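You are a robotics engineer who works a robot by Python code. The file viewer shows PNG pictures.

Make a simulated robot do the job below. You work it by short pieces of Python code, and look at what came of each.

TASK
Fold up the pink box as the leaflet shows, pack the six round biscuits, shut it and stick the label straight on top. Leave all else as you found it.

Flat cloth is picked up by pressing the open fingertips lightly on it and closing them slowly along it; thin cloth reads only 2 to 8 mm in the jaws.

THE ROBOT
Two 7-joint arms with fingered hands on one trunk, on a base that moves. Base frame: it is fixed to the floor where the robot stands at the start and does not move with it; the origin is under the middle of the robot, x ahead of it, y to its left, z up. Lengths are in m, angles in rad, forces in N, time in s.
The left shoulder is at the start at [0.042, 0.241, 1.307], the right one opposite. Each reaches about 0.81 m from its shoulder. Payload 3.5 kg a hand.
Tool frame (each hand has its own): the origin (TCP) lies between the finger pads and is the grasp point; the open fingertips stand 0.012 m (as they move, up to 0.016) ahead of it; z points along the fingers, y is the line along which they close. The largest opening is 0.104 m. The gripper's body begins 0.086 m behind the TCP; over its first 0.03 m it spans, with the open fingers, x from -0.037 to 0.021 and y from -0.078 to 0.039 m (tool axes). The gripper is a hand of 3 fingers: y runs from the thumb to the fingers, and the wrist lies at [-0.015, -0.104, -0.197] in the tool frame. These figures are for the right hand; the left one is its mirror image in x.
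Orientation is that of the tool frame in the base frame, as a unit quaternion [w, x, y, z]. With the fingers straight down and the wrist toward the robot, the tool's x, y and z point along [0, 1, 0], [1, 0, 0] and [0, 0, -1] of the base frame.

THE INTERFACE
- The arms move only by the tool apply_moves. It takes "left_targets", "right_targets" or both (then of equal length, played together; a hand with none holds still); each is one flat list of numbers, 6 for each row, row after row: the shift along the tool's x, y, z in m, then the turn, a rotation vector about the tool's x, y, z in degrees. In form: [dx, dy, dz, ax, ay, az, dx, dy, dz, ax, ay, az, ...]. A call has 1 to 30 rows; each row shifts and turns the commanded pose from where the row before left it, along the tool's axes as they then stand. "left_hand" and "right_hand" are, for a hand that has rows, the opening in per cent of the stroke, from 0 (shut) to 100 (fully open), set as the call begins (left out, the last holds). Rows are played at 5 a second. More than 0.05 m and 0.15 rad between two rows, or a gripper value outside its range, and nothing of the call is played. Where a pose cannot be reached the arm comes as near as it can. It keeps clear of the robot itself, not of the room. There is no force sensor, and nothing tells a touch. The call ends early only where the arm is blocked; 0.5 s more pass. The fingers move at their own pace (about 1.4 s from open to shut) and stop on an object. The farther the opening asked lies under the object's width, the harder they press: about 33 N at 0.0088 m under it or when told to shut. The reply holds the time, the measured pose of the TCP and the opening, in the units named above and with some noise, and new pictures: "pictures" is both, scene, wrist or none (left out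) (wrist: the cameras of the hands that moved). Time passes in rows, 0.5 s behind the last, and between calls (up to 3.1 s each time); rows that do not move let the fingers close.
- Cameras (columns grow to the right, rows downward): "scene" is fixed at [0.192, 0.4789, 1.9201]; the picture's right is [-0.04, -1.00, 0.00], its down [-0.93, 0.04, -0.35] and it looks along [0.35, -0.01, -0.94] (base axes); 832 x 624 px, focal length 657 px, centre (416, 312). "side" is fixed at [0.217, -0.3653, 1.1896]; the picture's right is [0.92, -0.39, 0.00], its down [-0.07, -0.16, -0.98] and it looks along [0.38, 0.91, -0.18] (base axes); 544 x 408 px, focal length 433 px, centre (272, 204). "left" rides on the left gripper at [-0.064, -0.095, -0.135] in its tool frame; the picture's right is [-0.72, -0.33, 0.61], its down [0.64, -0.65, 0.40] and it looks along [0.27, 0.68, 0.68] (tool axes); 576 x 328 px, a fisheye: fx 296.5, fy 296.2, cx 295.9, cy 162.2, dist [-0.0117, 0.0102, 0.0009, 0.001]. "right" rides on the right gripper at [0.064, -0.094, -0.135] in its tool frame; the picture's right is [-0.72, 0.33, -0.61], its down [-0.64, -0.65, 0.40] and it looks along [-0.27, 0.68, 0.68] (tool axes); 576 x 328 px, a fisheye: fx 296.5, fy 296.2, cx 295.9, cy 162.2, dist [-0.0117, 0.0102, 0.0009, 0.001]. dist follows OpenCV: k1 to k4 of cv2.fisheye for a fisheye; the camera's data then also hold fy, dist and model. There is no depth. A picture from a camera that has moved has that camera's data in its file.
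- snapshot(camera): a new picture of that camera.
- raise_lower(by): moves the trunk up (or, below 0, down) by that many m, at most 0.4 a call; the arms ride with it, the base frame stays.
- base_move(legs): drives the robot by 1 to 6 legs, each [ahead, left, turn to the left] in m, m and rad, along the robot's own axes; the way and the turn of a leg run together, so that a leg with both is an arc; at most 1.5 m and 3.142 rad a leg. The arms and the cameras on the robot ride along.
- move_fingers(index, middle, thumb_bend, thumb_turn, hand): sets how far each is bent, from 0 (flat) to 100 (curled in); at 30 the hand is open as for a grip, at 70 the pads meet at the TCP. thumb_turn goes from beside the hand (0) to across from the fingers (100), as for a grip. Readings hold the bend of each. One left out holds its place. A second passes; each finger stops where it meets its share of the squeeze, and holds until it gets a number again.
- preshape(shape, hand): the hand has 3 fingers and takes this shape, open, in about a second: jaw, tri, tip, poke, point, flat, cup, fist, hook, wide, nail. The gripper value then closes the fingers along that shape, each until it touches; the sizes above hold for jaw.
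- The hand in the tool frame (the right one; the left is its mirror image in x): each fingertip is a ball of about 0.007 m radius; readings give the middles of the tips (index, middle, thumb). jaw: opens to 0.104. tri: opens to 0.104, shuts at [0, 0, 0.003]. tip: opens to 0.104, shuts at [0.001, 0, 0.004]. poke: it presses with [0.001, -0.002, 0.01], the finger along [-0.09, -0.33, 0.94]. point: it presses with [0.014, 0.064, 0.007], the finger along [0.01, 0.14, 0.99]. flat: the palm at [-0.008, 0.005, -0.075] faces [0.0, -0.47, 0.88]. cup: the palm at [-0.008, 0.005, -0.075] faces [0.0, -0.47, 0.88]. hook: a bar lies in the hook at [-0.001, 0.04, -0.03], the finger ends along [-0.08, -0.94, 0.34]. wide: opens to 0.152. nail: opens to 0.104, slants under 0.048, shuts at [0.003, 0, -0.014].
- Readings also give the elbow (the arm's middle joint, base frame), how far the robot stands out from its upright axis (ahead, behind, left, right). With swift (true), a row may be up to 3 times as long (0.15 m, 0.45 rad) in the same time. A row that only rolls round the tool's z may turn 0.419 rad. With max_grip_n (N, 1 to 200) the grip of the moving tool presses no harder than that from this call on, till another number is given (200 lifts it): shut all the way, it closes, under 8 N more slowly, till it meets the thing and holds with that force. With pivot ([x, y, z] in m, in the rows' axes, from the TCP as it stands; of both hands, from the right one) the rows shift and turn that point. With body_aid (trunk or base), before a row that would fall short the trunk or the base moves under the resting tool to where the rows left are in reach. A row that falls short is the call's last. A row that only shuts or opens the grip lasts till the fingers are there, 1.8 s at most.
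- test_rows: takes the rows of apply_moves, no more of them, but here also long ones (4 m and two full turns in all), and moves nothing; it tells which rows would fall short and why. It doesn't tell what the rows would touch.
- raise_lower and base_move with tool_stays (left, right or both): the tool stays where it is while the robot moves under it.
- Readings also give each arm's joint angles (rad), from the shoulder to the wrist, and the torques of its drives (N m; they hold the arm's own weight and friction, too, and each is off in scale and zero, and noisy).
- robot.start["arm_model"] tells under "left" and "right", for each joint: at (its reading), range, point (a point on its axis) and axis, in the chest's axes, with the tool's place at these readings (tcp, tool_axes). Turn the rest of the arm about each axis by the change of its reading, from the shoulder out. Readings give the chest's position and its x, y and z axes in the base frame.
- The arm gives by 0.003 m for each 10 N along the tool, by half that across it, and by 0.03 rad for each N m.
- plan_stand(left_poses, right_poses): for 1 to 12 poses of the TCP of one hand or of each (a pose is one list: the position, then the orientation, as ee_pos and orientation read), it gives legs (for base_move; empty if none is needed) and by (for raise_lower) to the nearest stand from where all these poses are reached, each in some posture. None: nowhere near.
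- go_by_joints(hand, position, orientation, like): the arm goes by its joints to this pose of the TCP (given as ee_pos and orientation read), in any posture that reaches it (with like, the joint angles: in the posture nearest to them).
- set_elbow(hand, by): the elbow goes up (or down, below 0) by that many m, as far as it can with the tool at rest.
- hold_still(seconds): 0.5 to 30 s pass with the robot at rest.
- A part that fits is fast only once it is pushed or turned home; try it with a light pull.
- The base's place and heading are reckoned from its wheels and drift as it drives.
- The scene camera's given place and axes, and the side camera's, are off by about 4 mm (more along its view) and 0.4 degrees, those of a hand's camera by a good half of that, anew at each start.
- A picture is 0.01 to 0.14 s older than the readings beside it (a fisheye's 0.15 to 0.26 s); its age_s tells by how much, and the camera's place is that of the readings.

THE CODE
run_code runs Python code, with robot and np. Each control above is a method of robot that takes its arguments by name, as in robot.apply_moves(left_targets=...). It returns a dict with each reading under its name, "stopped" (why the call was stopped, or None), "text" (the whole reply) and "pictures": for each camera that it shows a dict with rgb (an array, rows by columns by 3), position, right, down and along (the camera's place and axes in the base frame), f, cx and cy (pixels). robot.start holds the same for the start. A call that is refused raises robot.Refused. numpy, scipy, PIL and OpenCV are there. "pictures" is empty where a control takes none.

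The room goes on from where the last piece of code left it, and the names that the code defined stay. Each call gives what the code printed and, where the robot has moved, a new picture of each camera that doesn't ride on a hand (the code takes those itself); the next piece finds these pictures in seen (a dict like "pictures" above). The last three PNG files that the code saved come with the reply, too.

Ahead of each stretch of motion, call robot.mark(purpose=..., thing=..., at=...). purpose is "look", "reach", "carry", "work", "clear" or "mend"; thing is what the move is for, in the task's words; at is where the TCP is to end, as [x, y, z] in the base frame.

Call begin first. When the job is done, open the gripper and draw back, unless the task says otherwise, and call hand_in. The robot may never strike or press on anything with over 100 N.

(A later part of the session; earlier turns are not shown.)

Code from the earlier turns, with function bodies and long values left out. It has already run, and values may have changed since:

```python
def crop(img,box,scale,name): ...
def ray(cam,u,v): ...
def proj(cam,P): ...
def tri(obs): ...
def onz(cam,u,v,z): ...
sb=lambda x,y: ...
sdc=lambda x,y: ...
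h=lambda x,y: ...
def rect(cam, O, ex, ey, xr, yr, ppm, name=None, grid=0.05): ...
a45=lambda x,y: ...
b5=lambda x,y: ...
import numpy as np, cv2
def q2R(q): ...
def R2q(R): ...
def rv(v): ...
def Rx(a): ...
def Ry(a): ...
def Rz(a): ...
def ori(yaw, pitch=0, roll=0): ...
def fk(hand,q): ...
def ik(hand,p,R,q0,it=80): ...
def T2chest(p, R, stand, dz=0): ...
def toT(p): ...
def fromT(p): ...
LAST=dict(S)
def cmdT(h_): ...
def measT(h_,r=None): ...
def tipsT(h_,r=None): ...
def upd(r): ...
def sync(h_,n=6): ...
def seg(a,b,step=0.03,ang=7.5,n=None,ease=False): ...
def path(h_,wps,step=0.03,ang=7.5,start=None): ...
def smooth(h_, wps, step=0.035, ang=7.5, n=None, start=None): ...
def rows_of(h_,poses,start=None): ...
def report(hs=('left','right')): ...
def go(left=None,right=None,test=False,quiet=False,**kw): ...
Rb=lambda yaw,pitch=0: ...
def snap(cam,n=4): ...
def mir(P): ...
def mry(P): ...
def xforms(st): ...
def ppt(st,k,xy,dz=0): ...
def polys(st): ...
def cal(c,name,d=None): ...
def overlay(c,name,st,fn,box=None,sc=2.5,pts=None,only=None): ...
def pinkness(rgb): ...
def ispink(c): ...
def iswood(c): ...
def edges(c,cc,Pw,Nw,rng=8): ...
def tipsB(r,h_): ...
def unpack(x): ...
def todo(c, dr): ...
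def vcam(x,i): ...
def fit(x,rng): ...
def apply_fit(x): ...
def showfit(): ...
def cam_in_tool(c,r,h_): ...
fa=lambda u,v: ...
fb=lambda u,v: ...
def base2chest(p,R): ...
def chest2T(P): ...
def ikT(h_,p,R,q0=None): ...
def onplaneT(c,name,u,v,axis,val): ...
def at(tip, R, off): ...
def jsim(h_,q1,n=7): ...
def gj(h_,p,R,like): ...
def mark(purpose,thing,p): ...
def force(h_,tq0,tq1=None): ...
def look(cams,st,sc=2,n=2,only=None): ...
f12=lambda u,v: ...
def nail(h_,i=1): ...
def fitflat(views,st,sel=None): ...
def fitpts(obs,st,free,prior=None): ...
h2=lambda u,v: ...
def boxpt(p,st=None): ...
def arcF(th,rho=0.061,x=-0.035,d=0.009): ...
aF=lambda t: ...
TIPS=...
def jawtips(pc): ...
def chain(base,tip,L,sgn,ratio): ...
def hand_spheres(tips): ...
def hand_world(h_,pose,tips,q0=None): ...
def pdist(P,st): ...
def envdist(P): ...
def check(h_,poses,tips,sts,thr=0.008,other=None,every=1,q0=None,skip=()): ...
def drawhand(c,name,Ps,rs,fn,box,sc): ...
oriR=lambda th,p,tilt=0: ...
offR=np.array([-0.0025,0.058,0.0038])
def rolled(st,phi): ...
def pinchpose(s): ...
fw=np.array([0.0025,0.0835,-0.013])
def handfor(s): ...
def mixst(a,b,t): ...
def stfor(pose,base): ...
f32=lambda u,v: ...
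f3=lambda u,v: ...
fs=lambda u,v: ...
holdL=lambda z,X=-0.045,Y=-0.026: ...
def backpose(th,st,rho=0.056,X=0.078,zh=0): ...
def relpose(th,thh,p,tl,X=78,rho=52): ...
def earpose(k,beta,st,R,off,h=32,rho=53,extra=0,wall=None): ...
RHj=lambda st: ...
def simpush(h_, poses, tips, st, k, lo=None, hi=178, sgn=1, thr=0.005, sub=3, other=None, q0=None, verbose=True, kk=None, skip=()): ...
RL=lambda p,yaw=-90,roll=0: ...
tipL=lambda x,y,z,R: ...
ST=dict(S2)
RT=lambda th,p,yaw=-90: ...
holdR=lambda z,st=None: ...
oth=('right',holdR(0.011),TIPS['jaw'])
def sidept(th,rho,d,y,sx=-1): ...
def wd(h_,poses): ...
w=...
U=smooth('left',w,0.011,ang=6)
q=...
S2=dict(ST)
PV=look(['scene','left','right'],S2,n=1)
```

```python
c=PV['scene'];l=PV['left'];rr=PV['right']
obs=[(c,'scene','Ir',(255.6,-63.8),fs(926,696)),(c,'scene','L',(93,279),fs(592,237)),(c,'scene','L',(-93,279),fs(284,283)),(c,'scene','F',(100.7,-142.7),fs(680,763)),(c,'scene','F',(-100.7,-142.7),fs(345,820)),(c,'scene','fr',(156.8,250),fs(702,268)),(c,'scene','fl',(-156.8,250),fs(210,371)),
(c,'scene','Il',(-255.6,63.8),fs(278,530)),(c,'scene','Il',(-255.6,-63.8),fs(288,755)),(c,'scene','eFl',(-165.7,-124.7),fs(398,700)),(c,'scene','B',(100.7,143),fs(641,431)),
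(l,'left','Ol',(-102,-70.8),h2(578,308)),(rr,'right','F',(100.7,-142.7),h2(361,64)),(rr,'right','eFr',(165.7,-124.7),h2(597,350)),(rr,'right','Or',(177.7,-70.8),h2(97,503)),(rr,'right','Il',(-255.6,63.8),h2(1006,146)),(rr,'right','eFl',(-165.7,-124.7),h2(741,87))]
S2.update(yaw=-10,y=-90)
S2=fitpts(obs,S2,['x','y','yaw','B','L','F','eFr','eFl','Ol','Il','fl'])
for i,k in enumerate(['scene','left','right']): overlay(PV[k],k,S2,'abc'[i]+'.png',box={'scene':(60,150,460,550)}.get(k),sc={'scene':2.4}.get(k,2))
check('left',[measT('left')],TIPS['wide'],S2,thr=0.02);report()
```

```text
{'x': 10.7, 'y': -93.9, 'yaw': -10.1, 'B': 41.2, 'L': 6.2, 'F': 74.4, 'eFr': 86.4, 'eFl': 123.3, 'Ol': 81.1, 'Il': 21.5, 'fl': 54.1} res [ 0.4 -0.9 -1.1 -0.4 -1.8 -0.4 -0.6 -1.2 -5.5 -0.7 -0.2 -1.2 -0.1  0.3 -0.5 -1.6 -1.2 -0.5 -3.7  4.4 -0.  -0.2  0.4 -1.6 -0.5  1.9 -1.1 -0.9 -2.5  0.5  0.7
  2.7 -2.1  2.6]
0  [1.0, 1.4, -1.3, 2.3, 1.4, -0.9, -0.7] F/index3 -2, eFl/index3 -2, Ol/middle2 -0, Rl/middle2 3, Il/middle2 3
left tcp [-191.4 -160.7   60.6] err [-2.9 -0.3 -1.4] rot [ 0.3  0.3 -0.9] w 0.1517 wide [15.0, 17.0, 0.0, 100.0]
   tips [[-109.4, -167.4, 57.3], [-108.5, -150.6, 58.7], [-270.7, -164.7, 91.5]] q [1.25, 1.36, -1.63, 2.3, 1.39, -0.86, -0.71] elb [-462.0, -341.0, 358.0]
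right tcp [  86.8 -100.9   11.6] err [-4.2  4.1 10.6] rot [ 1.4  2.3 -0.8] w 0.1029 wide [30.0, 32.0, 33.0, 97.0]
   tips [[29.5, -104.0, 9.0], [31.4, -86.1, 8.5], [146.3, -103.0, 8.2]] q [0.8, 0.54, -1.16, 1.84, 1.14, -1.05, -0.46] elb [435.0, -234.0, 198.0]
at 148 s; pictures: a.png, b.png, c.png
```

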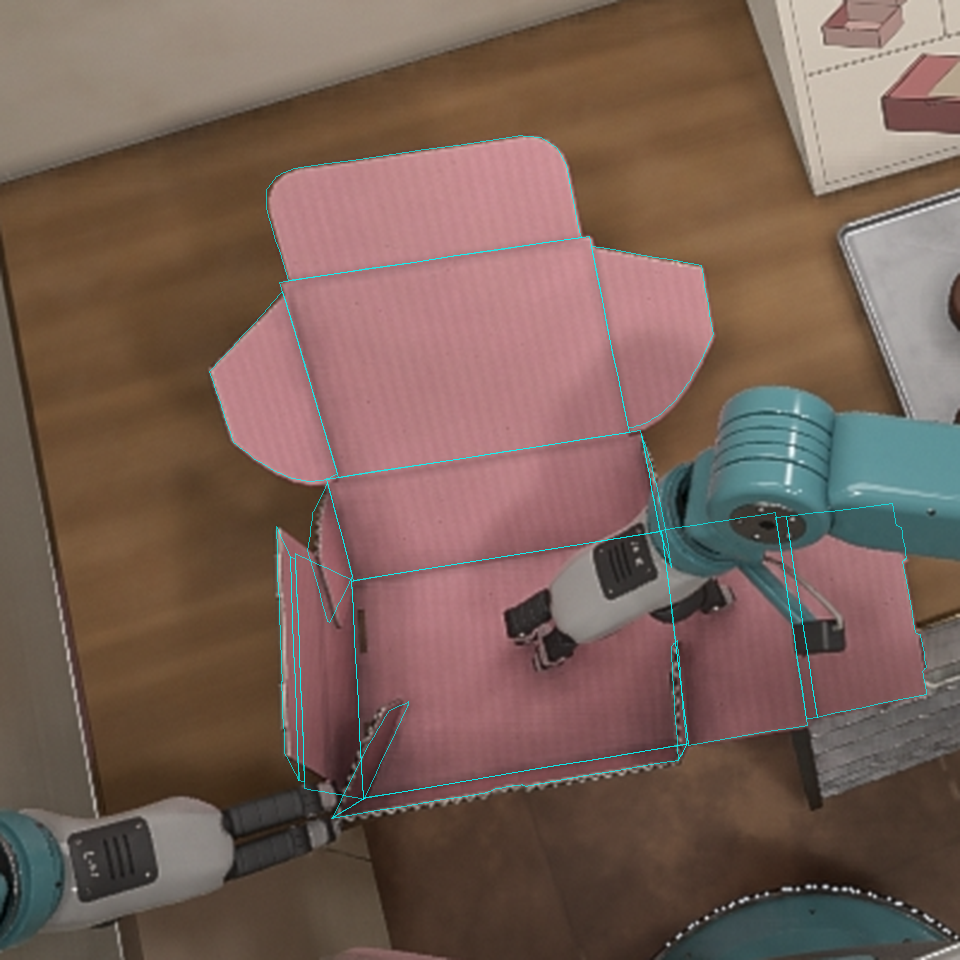

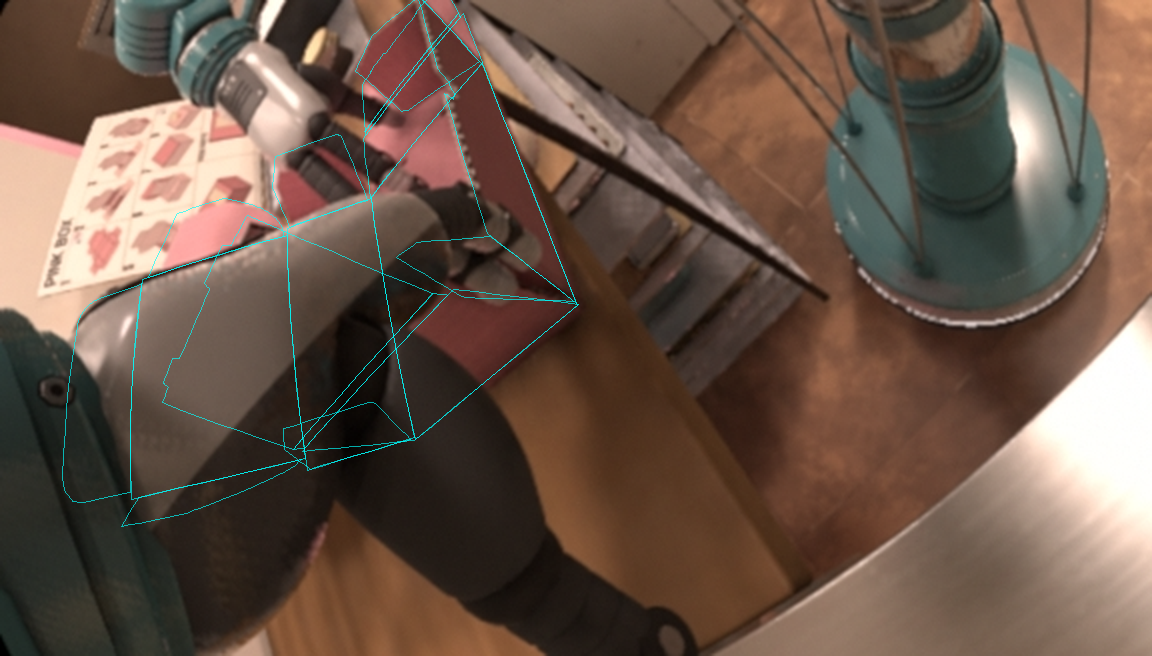

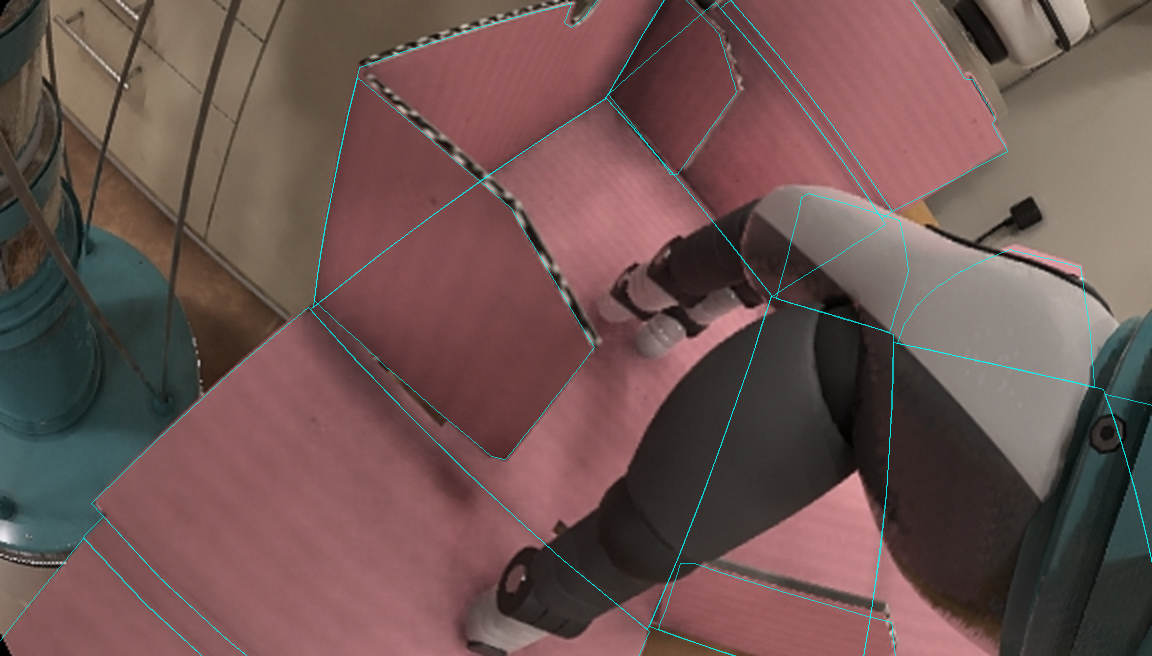

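```python
ST=dict(S2);RB=Rz(ST['yaw']);ST.update(B=43,L=3)
S2=dict(ST);S2.update(Ol=40,Il=8,eFl=85,F=76)
toB=lambda p,st=None:Rz(-(st or ST)['yaw'])@(np.array(p)-[(st or ST)['x']/1000,(st or ST)['y']/1000,0])
pL,RL_=cmdT('left');print(toB(pL+RL_@fw),toB(tipsT('right')[0]),toB(tipsT('right')[2]))
oth=('right',measT('right'),TIPS['jaw'])
w=[tipL(-0.108,-0.106,0.060,RT(2,-12,-85)),tipL(-0.085,-0.112,0.058,RT(-5,-13,-87)),tipL(-0.062,-0.0875,0.056,RT(-6,-14))]
A=smooth('left',w,0.014);print(wd('left',A))
sts,q=simpush('left',A,TIPS['wide'],S2,'F',other=oth)
S2['F']=78
w=[tipL(-0.055,-0.104,0.080,RT(-5,-17)),tipL(-0.042,-0.075,0.096,RT(-2,-21)),tipL(-0.030,-0.030,0.062,RT(0,-24)),tipL(-0.028,-0.016,0.016,RT(0,-24))]
A2=smooth('left',w,0.028,start=A[-1]);print(wd('left',A2))
A2+=seg(A2[-1],tipL(-0.028,-0.016,-0.001,RT(0,-24)),0.006)
q=check('left',A2,TIPS['wide'],S2,other=oth,q0=q,thr=0.012)
```

```text
[-0.1019 -0.0825  0.0592] [ 0.0203 -0.0067  0.009 ] [0.1351 0.0148 0.0082]
[0.297, 0.304, 0.311, 0.315, 0.323, 0.337]
0 F 76   eFl/middle3 4
1 F 76   
2 F 76   
3 F 76   
4 F 82 middle2  
5 F 93 middle2  
q [1.07, 1.04, -1.31, 2.11, 1.56, -1.28, -0.74]
[0.309, 0.303, 0.313, 0.333, 0.351, 0.366, 0.379]
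0   F/middle3 3
1   F/middle3 10
2   
3   
4   
5   
6   base/middle3 8, Il/thumb3 1, table/middle3 11
7   base/middle3 2, Il/thumb3 -3, table/middle3 5
8   base/middle3 -4, Il/thumb3 -7, table/middle3 -1
9  [1.1, 0.7, -1.5, 1.9, 1.3, -1.3, -0.6] base/index3 -8, Rl/thumb3 12, Il/thumb3 -6, table/middle3 -6
at 148 s; pictures: none, as the robot has not moved
```

```python
w=[tipL(-0.108,-0.106,0.060,RT(2,-13,-85)),tipL(-0.085,-0.112,0.058,RT(-5,-16,-87)),tipL(-0.062,-0.089,0.056,RT(-6,-19))]
A=smooth('left',w,0.014)
S2['F']=76
sts,q=simpush('left',A,TIPS['wide'],S2,'F',other=oth)
S2['F']=78
w=[tipL(-0.056,-0.106,0.078,RT(-5,-23)),tipL(-0.044,-0.078,0.096,RT(-2,-28)),tipL(-0.034,-0.032,0.062,RT(0,-32)),tipL(-0.032,-0.016,0.018,RT(0,-32))]
A2=smooth('left',w,0.028,start=A[-1])
q=check('left',A2+[tipL(-0.032,-0.016,0.007,RT(0,-32))],TIPS['wide'],S2,other=oth,q0=q,thr=0.015)
mark('work','pink box: set the front wall upright, then hold the base',A2[-1][0])
go(left=A+A2)
PV=look(['scene','left','right'],S2,n=1)
```

```text
0 F 76   eFl/middle3 3
1 F 76   
2 F 76   
3 F 76   
4 F 81 middle2  
5 F 91 middle2  
q [1.17, 1.0, -1.4, 2.14, 1.51, -1.32, -0.65]
0   F/middle3 4
1   F/middle3 9
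2   
3   
4   
5   
6   base/middle3 10, table/middle3 13
7  [1.3, 0.7, -1.6, 1.9, 1.3, -1.4, -0.5] base/middle3 -1, Il/thumb3 13, table/middle3 2
left tcp [-100.5  -90.8   50.2] err [ 0.1  2.1 -1. ] rot [ 0.1  0.1 -0.1] w 0.1522 wide [14.0, 16.0, 0.0, 100.0]
   tips [[-25.5, -110.6, 19.3], [-22.3, -94.2, 16.7], [-162.5, -80.4, 107.6]] q [1.38, 0.66, -1.67, 1.92, 1.33, -1.33, -0.46] elb [-334.0, -180.0, 327.0]
at 151 s; pictures: scene, side, a.png, b.png, c.png
```

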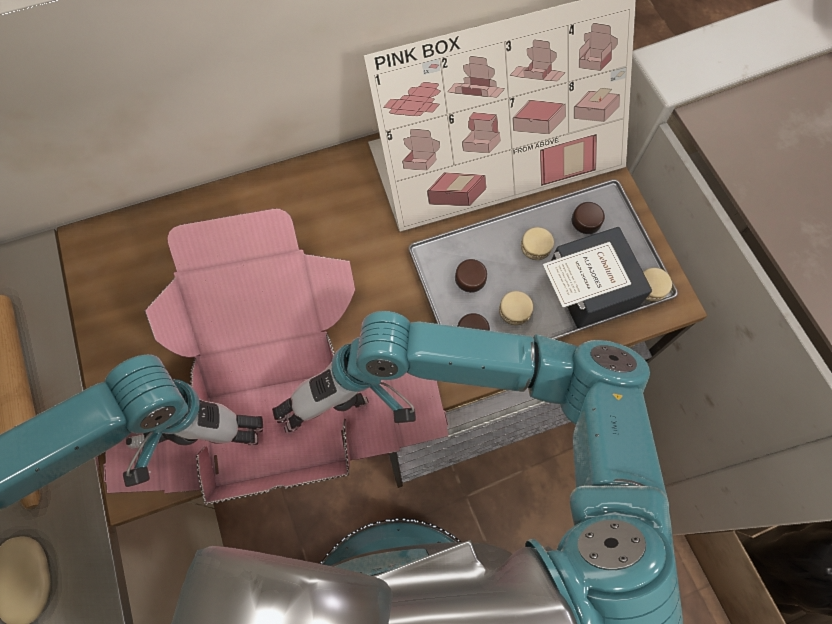

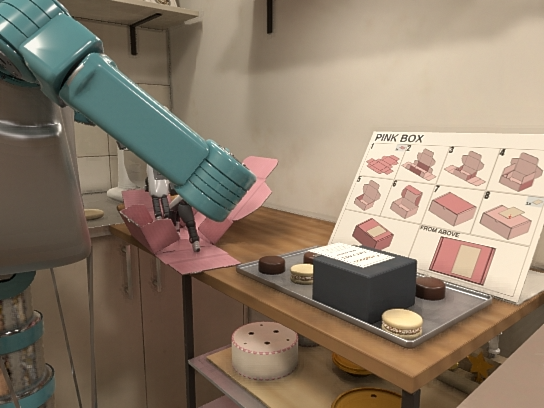

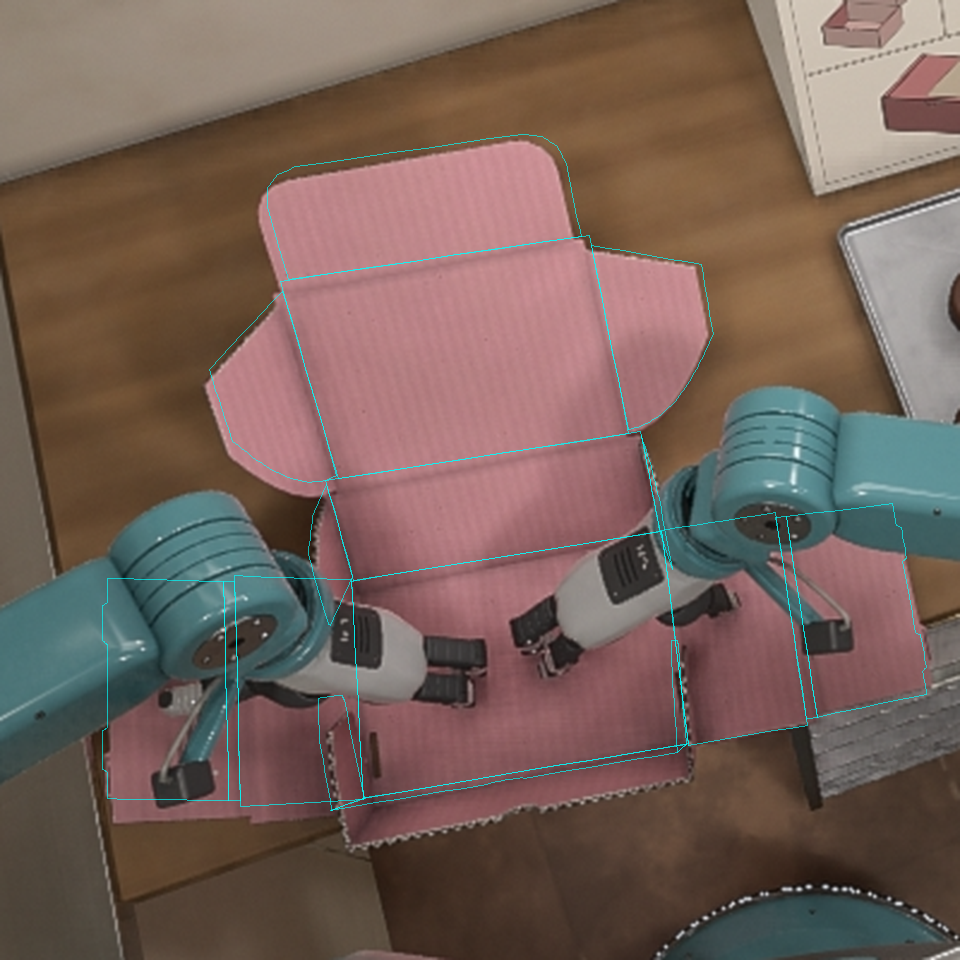

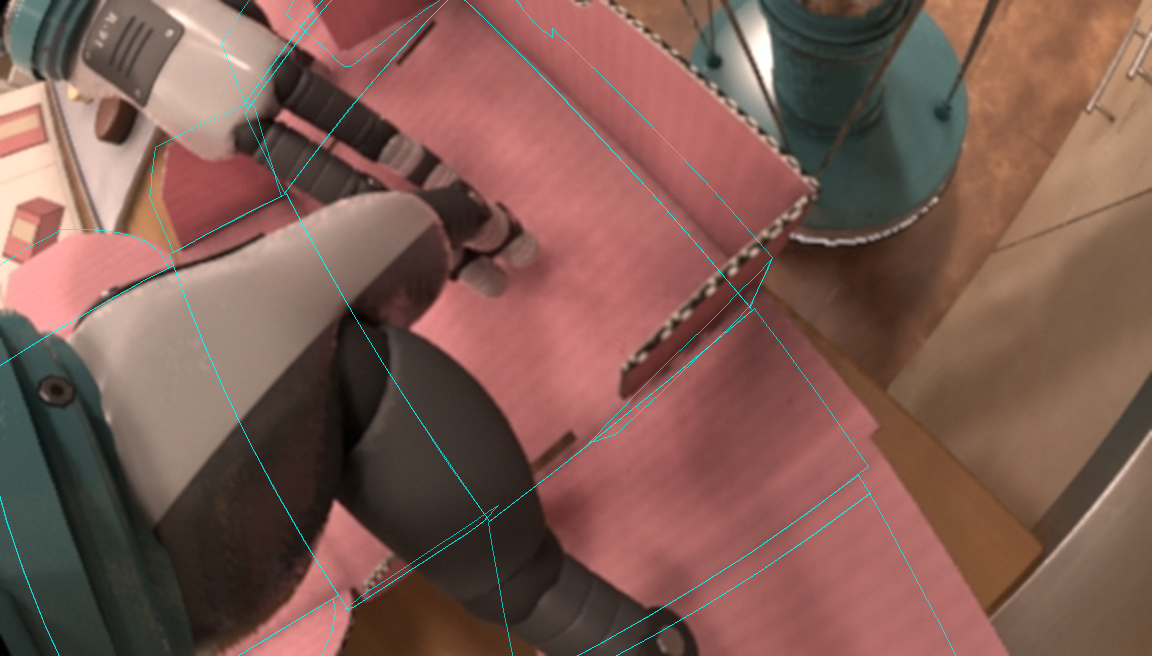

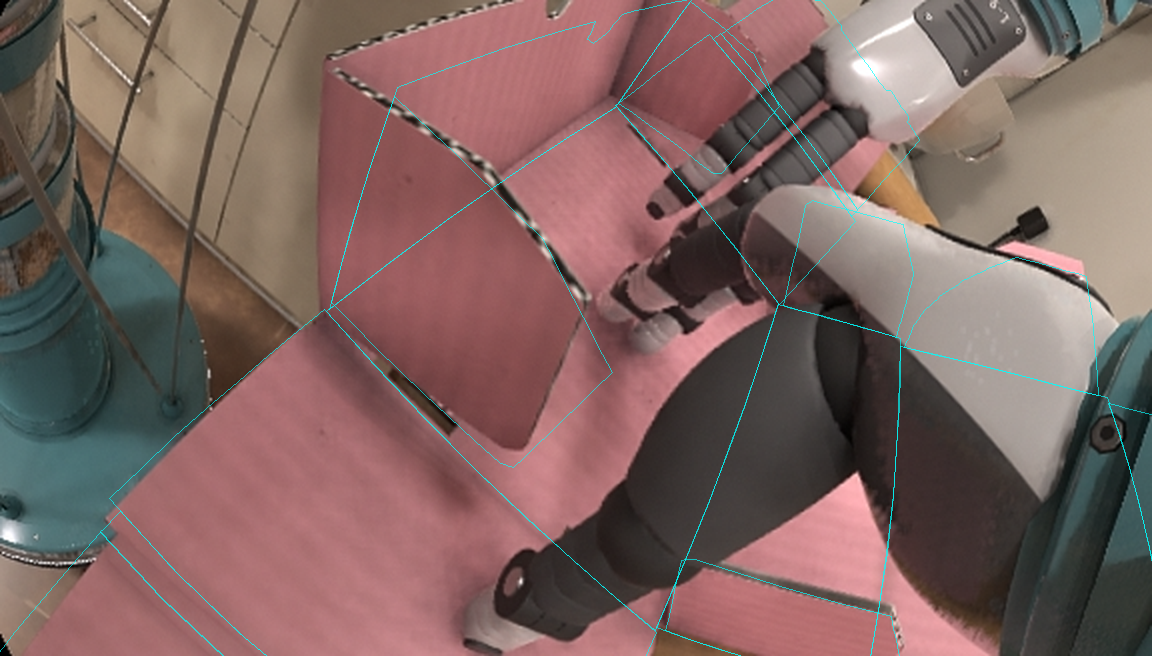

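```python
c=PV['scene'];l=PV['left'];rr=PV['right']
obs=[(c,'scene','Ir',(255.6,-63.8),fs(929,692)),(c,'scene','L',(93,279),fs(585,239)),(c,'scene','L',(-93,279),fs(275,295)),(c,'scene','F',(100.7,-142.7),fs(692,779)),(c,'scene','F',(-100.7,-142.7),fs(349,848)),(c,'scene','fr',(156.8,250),fs(696,267)),(c,'scene','fl',(-156.8,250),fs(205,386)),
(c,'scene','Il',(-255.6,-63.8),fs(113,822)),(c,'scene','eFl',(-165.7,-124.7),fs(330,735)),(c,'scene','B',(100.7,143),fs(639,435)),(c,'scene','Ol',(-177.7,-70.8),fs(250,824)),
(l,'left','F',(-100.7,-142.7),h2(818,184)),(l,'left','Ol',(-177.7,-70.8),h2(879,430)),(l,'left','eFl',(-165.7,-124.7),h2(624,368)),(rr,'right','F',(100.7,-142.7),h2(327,58)),(rr,'right','eFr',(165.7,-124.7),h2(590,302)),(rr,'right','Or',(177.7,-70.8),h2(105,519))]
S2=fitpts(obs,S2,['x','y','yaw','B','L','F','eFr','eFl','Ol','Il','fl'])
for i,k in enumerate(['scene','left','right']): overlay(PV[k],k,S2,'abc'[i]+'.png',box={'scene':(60,150,460,550)}.get(k),sc={'scene':2.4}.get(k,2))
```

```text
{'x': 12.3, 'y': -98.3, 'yaw': -8.1, 'B': 45.1, 'L': 0.8, 'F': 66.6, 'eFr': 87.8, 'eFl': 89.1, 'Ol': 42.0, 'Il': -0.4, 'fl': 55.6} res [ 1.4 -2.7 -1.7  0.1 -1.6 -0.1 -0.4 -1.1 -1.6 -0.4 -0.8 -0.7  0.  -0.1 -0.5 -0.8 -0.5 -2.2 -0.4 -0.   0.6 -1.4  1.5  0.9  1.9 -1.1 -2.3  2.  -1.5  1.6 -1.7
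 -1.4 -1.8  0.4]
at 151 s; pictures: a.png, b.png, c.png
```

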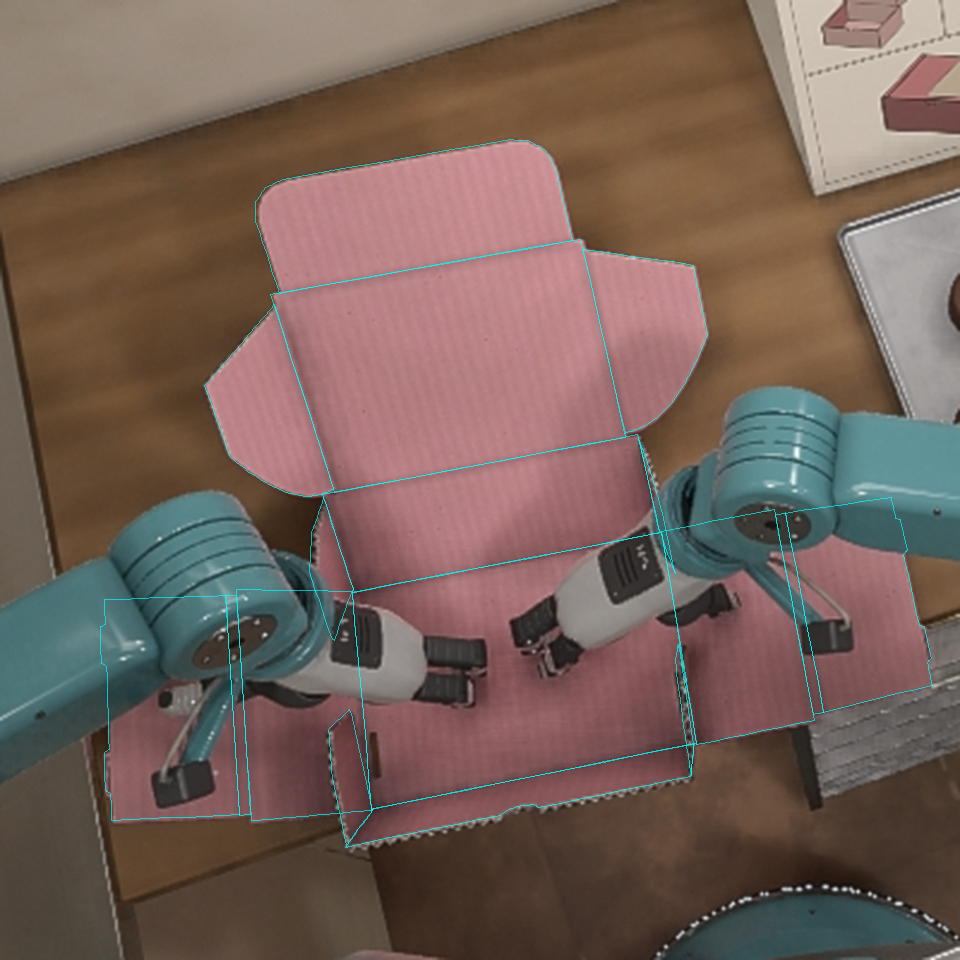

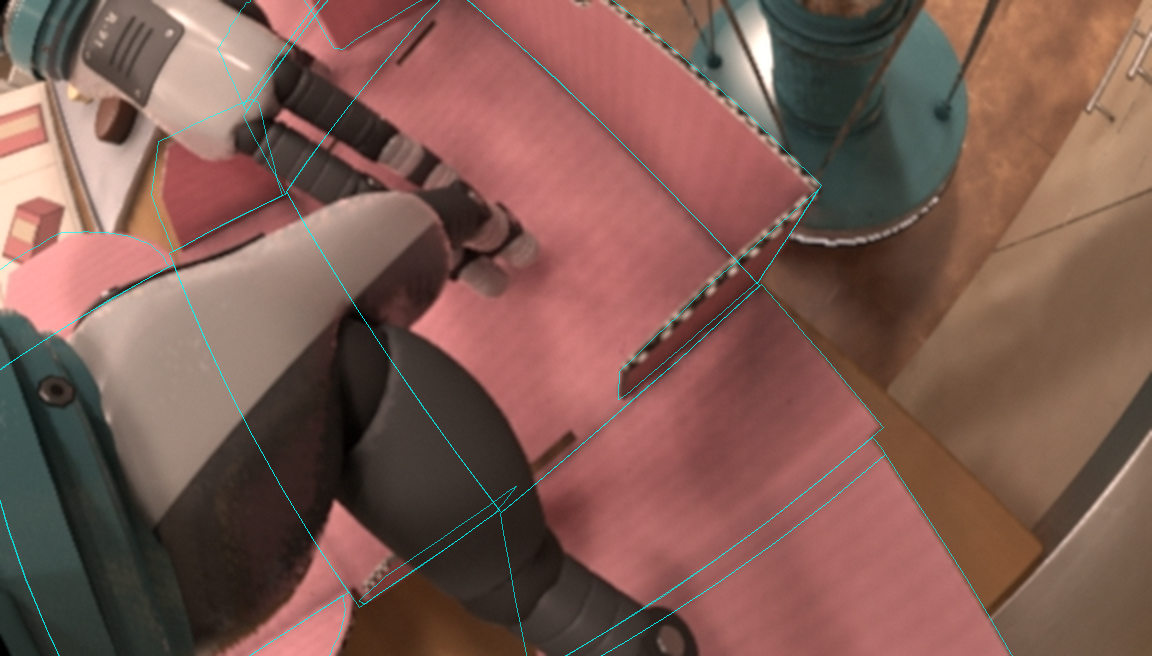

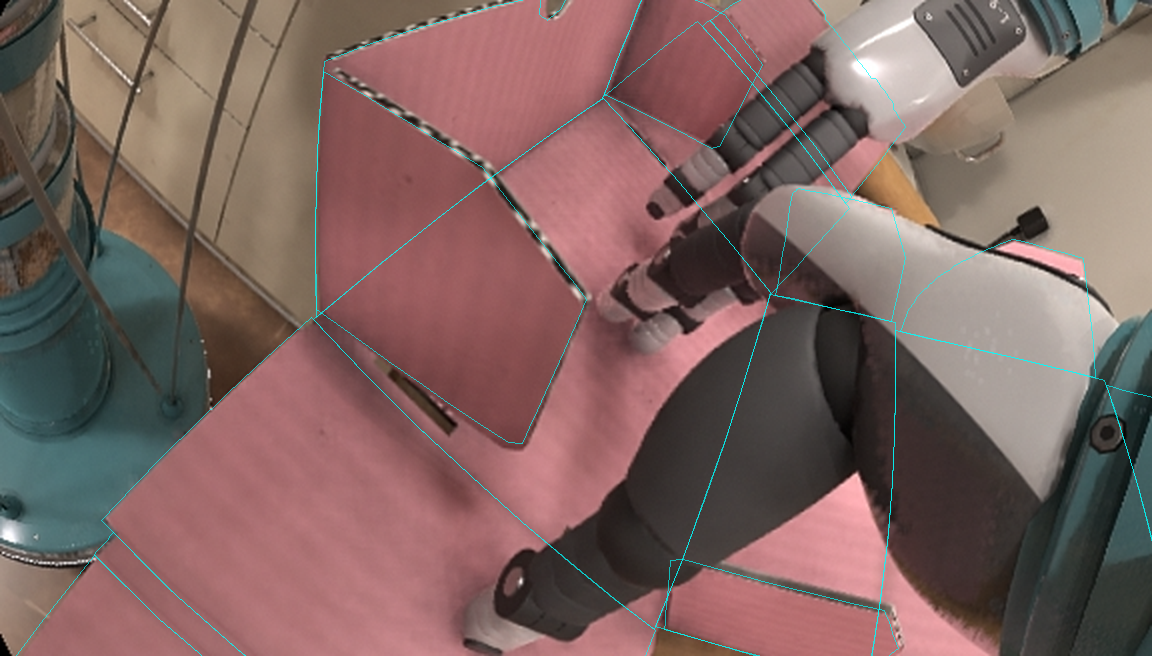

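```python
ST=dict(S2);RB=Rz(ST['yaw']);ST['eBl']=90
pL,RL_=cmdT('left');Lp=[(pL+[0,0,-dz],RL_) for dz in (0.009,0.015,0.020)]
othL=('left',(pL+[0,0,-0.011],RL_),TIPS['wide'])
RR=lambda th,p=0,yaw=90,st=None:Rz((st or ST)['yaw'])@Rx(th)@ori(yaw,p)
tipR=lambda x,y,z,R,off=offR:at(boxpt([x,y,z]),R,off)
pR,R0=cmdT('right');print(toB(pR+R0@offR))
w=[tipR(0.026,-0.012,0.045,RR(0,-2,94)),tipR(0.028,-0.060,0.095,RR(-6,-2,92)),tipR(0.030,-0.120,0.090,RR(-12,0)),tipR(0.030,-0.128,0.058,RR(-12,0))]
A=smooth('right',w,0.03);print(wd('right',A))
q=check('right',A,TIPS['jaw'],ST,other=othL,thr=0.012)
P1=seg(A[-1],tipR(0.030,-0.0885,0.056,RR(-6,0)),0.014)
sts,q=simpush('right',P1,TIPS['jaw'],ST,'F',q0=q,other=othL)
def earpinch(st,lean,rho=50,h=44,k='eBr',rad=0):
    X=xforms(st)[k];n=X[0][:,2]
    p=ppt(st,k,(100.7+rho,70+h));hp=boxpt([0.1,0.07,0],st);d=p-hp;ax=Rz(st['yaw'])[:,0];d-=ax*(d@ax);p=p-rad*d/np.linalg.norm(d)
    z=Rz(st['yaw'])@Rx(lean)@np.array([0,0,-1.]);y=n-z*(n@z)*0;z=z-y*(z@y);z/=np.linalg.norm(z)
    return at(p,np.c_[np.cross(y,z),y,z],[-0.001,0,0.003])
S2=dict(ST);S2.update(F=78,eBr=86)
G=earpinch(S2,-30);print(toB(G[0]),G[1].round(2))
for ln in (-20,-25,-30,-35):
    print(ln);check('right',[earpinch(S2,ln)],jawtips(45),S2,thr=0.012,other=othL)
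    check('right',[earpinch(S2,ln)],jawtips(3),S2,thr=0.012,other=othL)
```

```text
[ 0.021   0.0007 -0.0043]
[0.382, 0.362, 0.345, 0.327, 0.311, 0.291, 0.283, 0.292]
0   
1   
2   
3   
4   
5   
6   torso/cam 10
7  [0.9, 0.7, -1.3, 2.3, 1.1, -1.1, 0.1] F/middle2 8, torso/cam 4
0 F 72   
1 F 82 middle2  
2 F 93 middle2  
q [0.88, 0.65, -1.31, 2.24, 1.04, -1.1, 0.05]
[0.1043 0.0664 0.0695] [[-0.05 -0.99 -0.09]
 [-0.86  0.09 -0.49]
 [ 0.5   0.05 -0.87]]
-20
0  [1.0, 0.5, -1.1, 1.4, 1.7, -1.3, -0.7] 
0  [1.0, 0.5, -1.1, 1.4, 1.7, -1.3, -0.7] eBr/middle3 1
-25
0  [1.0, 0.4, -1.1, 1.3, 1.8, -1.4, -0.7] 
0  [1.0, 0.4, -1.1, 1.3, 1.8, -1.4, -0.7] eBr/index3 1
-30
0  [1.0, 0.4, -1.1, 1.2, 1.8, -1.4, -0.7] 
0  [1.0, 0.4, -1.1, 1.2, 1.8, -1.4, -0.7] eBr/index3 1
-35
0  [1.1, 0.3, -1.1, 1.1, 1.9, -1.5, -0.7] 
0  [1.1, 0.3, -1.1, 1.1, 1.9, -1.5, -0.7] eBr/index3 1
at 151 s; pictures: none, as the robot has not moved
```

```python
w=[tipR(0.026,-0.012,0.045,RR(0,-2,95)),tipR(0.028,-0.060,0.095,RR(-7,-2,98)),tipR(0.030,-0.120,0.090,RR(-13,0,102)),tipR(0.030,-0.129,0.059,RR(-14,0,102))]
A=smooth('right',w,0.03)
q=check('right',A,TIPS['jaw'],ST,other=othL,thr=0.02)
P1=seg(A[-1],tipR(0.030,-0.090,0.056,RR(-8,0,100)),0.014)
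sts,q=simpush('right',P1,TIPS['jaw'],ST,'F',q0=q,other=othL)
LEAN=-32
G=earpinch(S2,LEAN);pre=(G[0]-G[1][:,2]*0.045,G[1])
w=[tipR(0.032,-0.104,0.080,RR(-9,0,99)),tipR(0.040,-0.075,0.108,RR(-14,0,97)),(boxpt([0.105,0.035,0.122]),RR(-26,0,94)),pre]
A2=smooth('right',w,0.03,start=P1[-1]);A3=seg(pre,G,0.015)
q=check('right',A2,TIPS['jaw'],S2,other=othL,thr=0.012,q0=q)
q=check('right',A3,jawtips(50),S2,other=othL,thr=0.012,q0=q)
for ln in (-28,-32,-36):
  for B_ in (81,):
    S3=dict(S2);S3.update(B=B_,eBr=95)
    E=earpinch(S3,ln)
    for L_ in range(0,-60,-2):
        S3['L']=L_;nm,P,r,_,_=hand_world('right',E,jawtips(3));D=pdist(P,S3)
        sg=((P-xforms(S3)['L'][1])@xforms(S3)['L'][0])[:,2]
        if (sg-r)[np.abs(((P-xforms(S3)['L'][1])@xforms(S3)['L'][0])[:,0])<0.16].min()>-0.001: break
    print(ln,B_,'L',L_,{k:(nm[np.argmin(D[k]-r)],round((D[k]-r).min()*1000)) for k in ('B','L','fr','T')},'flap minY',min(toB(p)[1] for p in polys(S3)['fl']).round(4))
```

```text
0   base/middle3 16, table/middle3 19
1   
2   
3   
4   
5   F/middle3 16
6  [0.9, 0.6, -1.3, 2.1, 1.3, -1.1, -0.2] F/middle2 7
0 F 72   
1 F 82 middle2  
2 F 93 middle2  
q [0.91, 0.63, -1.29, 2.12, 1.28, -1.09, -0.25]
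0   F/middle3 5
1   
2   
3   
4   
5   
6   
7  [1.2, 0.4, -1.1, 1.1, 1.9, -1.5, -0.7] 
0   
1   
2  [1.1, 0.4, -1.1, 1.1, 1.9, -1.4, -0.7] 
-28 81 L -18 {'B': ('middle1', 12), 'L': ('palm', 5), 'fr': ('flange', -10), 'T': ('flange', 49)} flap minY 0.0617
-32 81 L -24 {'B': ('middle1', 8), 'L': ('palm', 3), 'fr': ('flange', -10), 'T': ('flange', 51)} flap minY 0.0673
-36 81 L -30 {'B': ('middle1', 5), 'L': ('palm', 2), 'fr': ('flange', -9), 'T': ('flange', 53)} flap minY 0.0716
at 151 s; pictures: none, as the robot has not moved
```

```python
LEAN=-36
G=earpinch(S2,LEAN);pre=(G[0]-G[1][:,2]*0.040,G[1])
w=[tipR(0.032,-0.106,0.080,RR(-9,0,99)),tipR(0.044,-0.075,0.110,RR(-15,0,97)),(boxpt([0.105,0.035,0.120]),RR(-28,0,94)),pre]
A2=smooth('right',w,0.03,start=P1[-1])
tqL0=np.array(LAST['left_joint torques'])
mark('work','pink box: hold the base, set the front wall upright',P1[-1][0])
pR,R0=cmdT('right')
go(left=Lp,right=[(pR,R0)]*2+A+P1)
print(force('left',tqL0))
S3=dict(ST);S3['F']=92
PV=look(['scene','left','right'],S3,n=1)
```

```text
left tcp [-101.8  -89.7   37.4] err [-1.3  3.2  6.2] rot [ 0.3 -2.7 -0.5] w 0.1519 wide [15.0, 17.0, 0.0, 100.0]
   tips [[-25.6, -109.8, 10.1], [-23.0, -92.5, 8.9], [-166.5, -79.1, 91.8]] q [1.34, 0.68, -1.66, 1.92, 1.32, -1.27, -0.5] elb [-342.0, -184.0, 320.0]
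right tcp [  86.5 -192.5   59. ] err [-0.9 -0.7  0.3] rot [ 0.1 -0.1 -0.1] w 0.1045 wide [30.0, 30.0, 34.0, 97.0]
   tips [[29.7, -200.5, 57.7], [26.3, -183.9, 54.9], [146.0, -190.3, 55.1]] q [0.78, 0.6, -1.14, 2.12, 1.24, -1.2, -0.29] elb [454.0, -242.0, 202.0]
[  3.    0.9 -21.5]
at 155 s; pictures: scene, side, a.png, b.png, c.png
```

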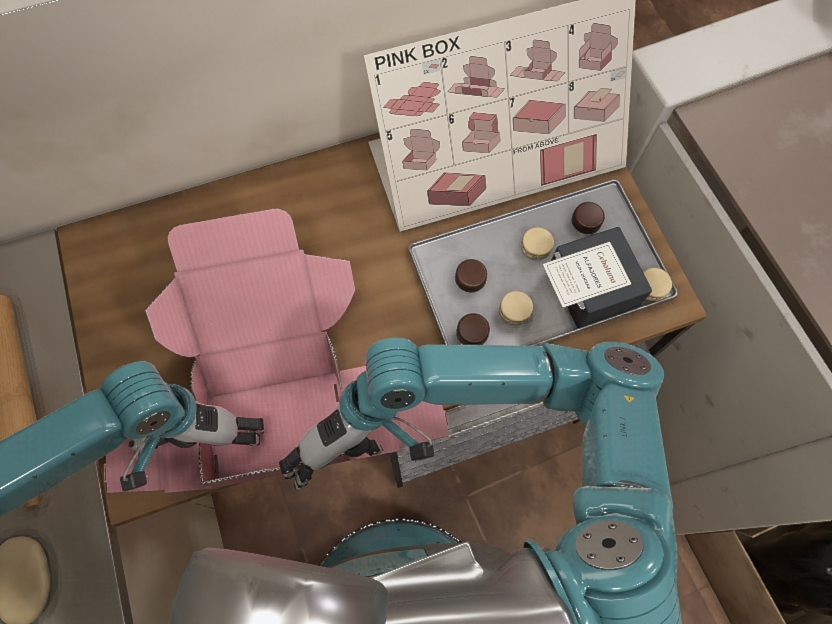

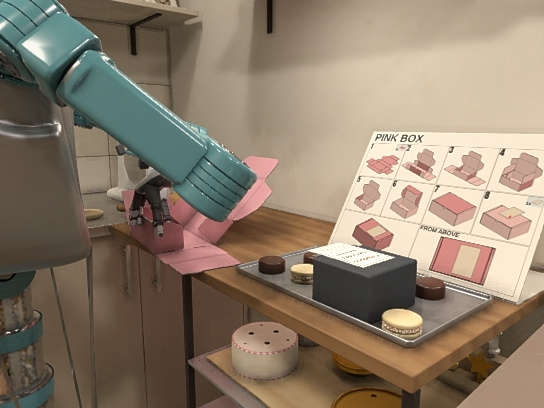

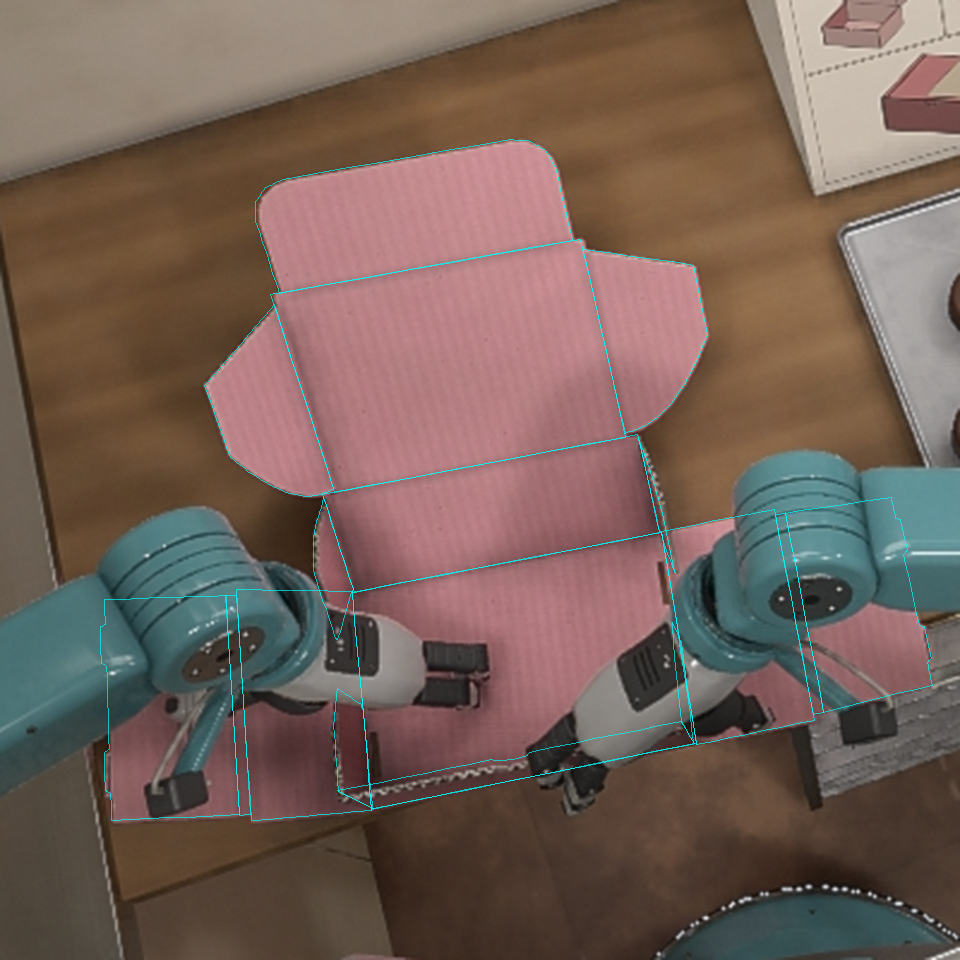

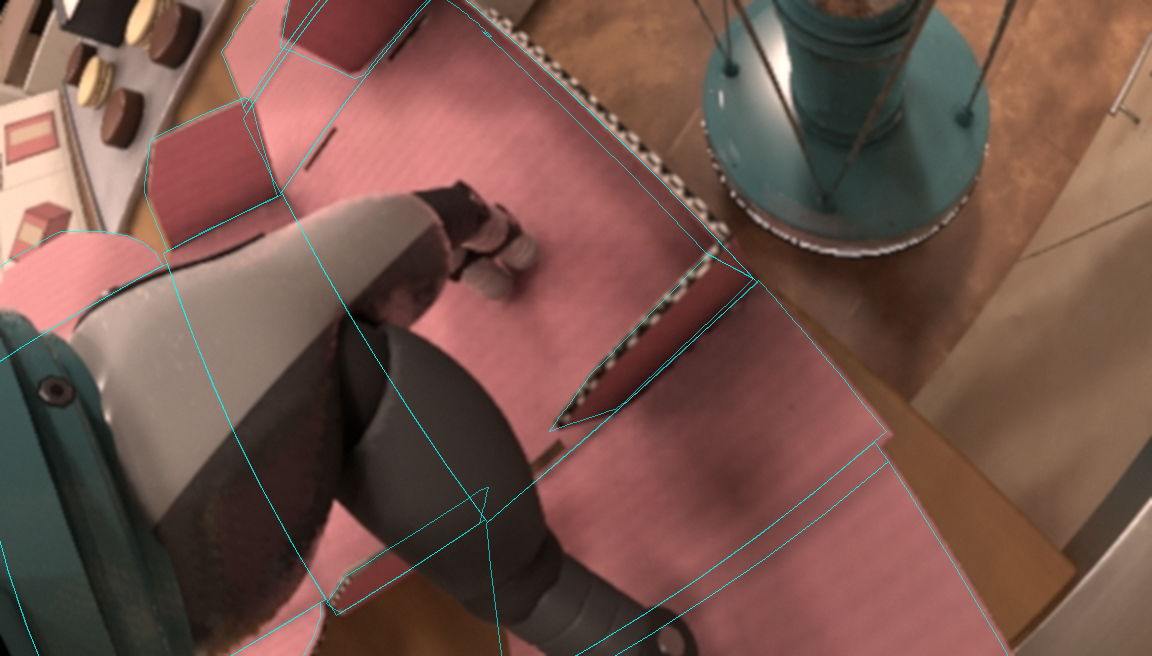

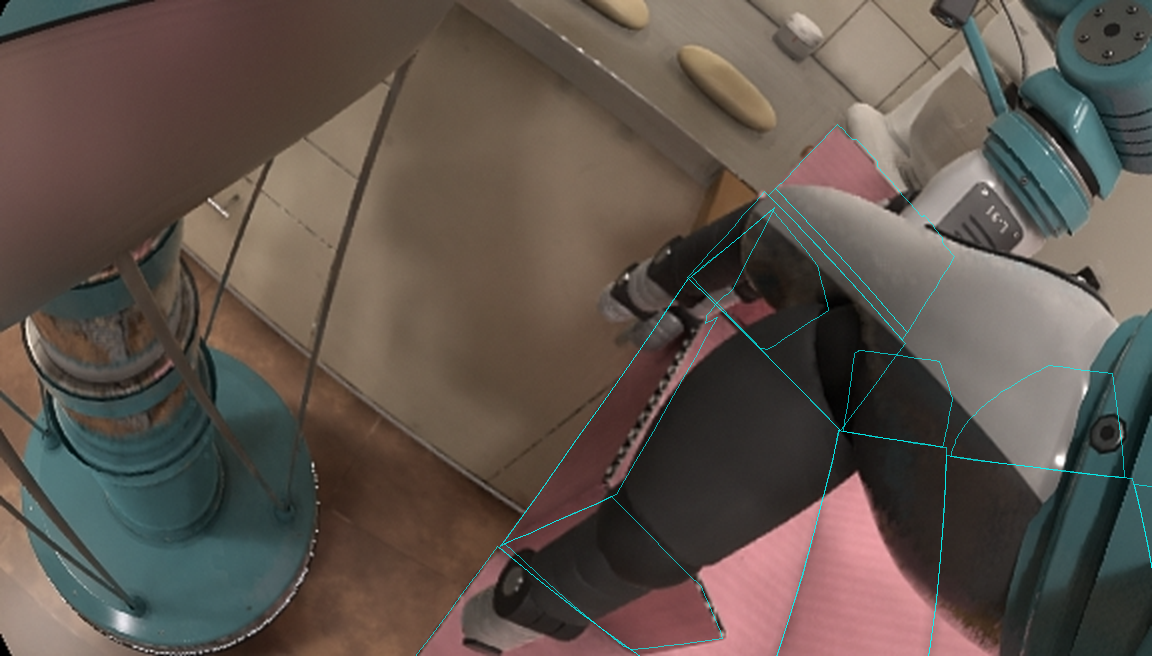

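```python
ST.update(F=77,eBr=83)
S2=dict(ST)
G=earpinch(S2,LEAN);pre=(G[0]-G[1][:,2]*0.040,G[1])
w=[tipR(0.032,-0.106,0.082,RR(-9,0,99)),tipR(0.044,-0.075,0.112,RR(-15,0,97)),(boxpt([0.105,0.035,0.122]),RR(-28,0,94)),pre]
A2=smooth('right',w,0.03)
check('right',A2,jawtips(50),ST,other=othL,thr=0.012)
mark('reach','pink box: right back ear (to hold the back wall up)',G[0])
go(right=A2,right_hand=32,max_grip_n=30)
PV=look(['scene','left','right'],ST,n=1)
```

```text
0   F/middle3 2
1   
2   
3   
4   
5   
6   
7  [1.2, 0.3, -1.1, 0.9, 1.9, -1.6, -0.8] 
right tcp [128.6 -24.3 100.6] err [-3.  -0.4 -0.9] rot [-0.   0.3  0. ] w 0.0486 wide [52.0, 51.0, 51.0, 100.0]
   tips [[97.9, -29.8, 103.7], [96.8, -15.9, 94.0], [159.7, -28.1, 95.2]] q [1.11, 0.26, -0.96, 0.9, 1.84, -1.65, -0.82] elb [360.0, -160.0, 259.0]
at 157 s; pictures: scene, side, a.png, b.png, c.png
```

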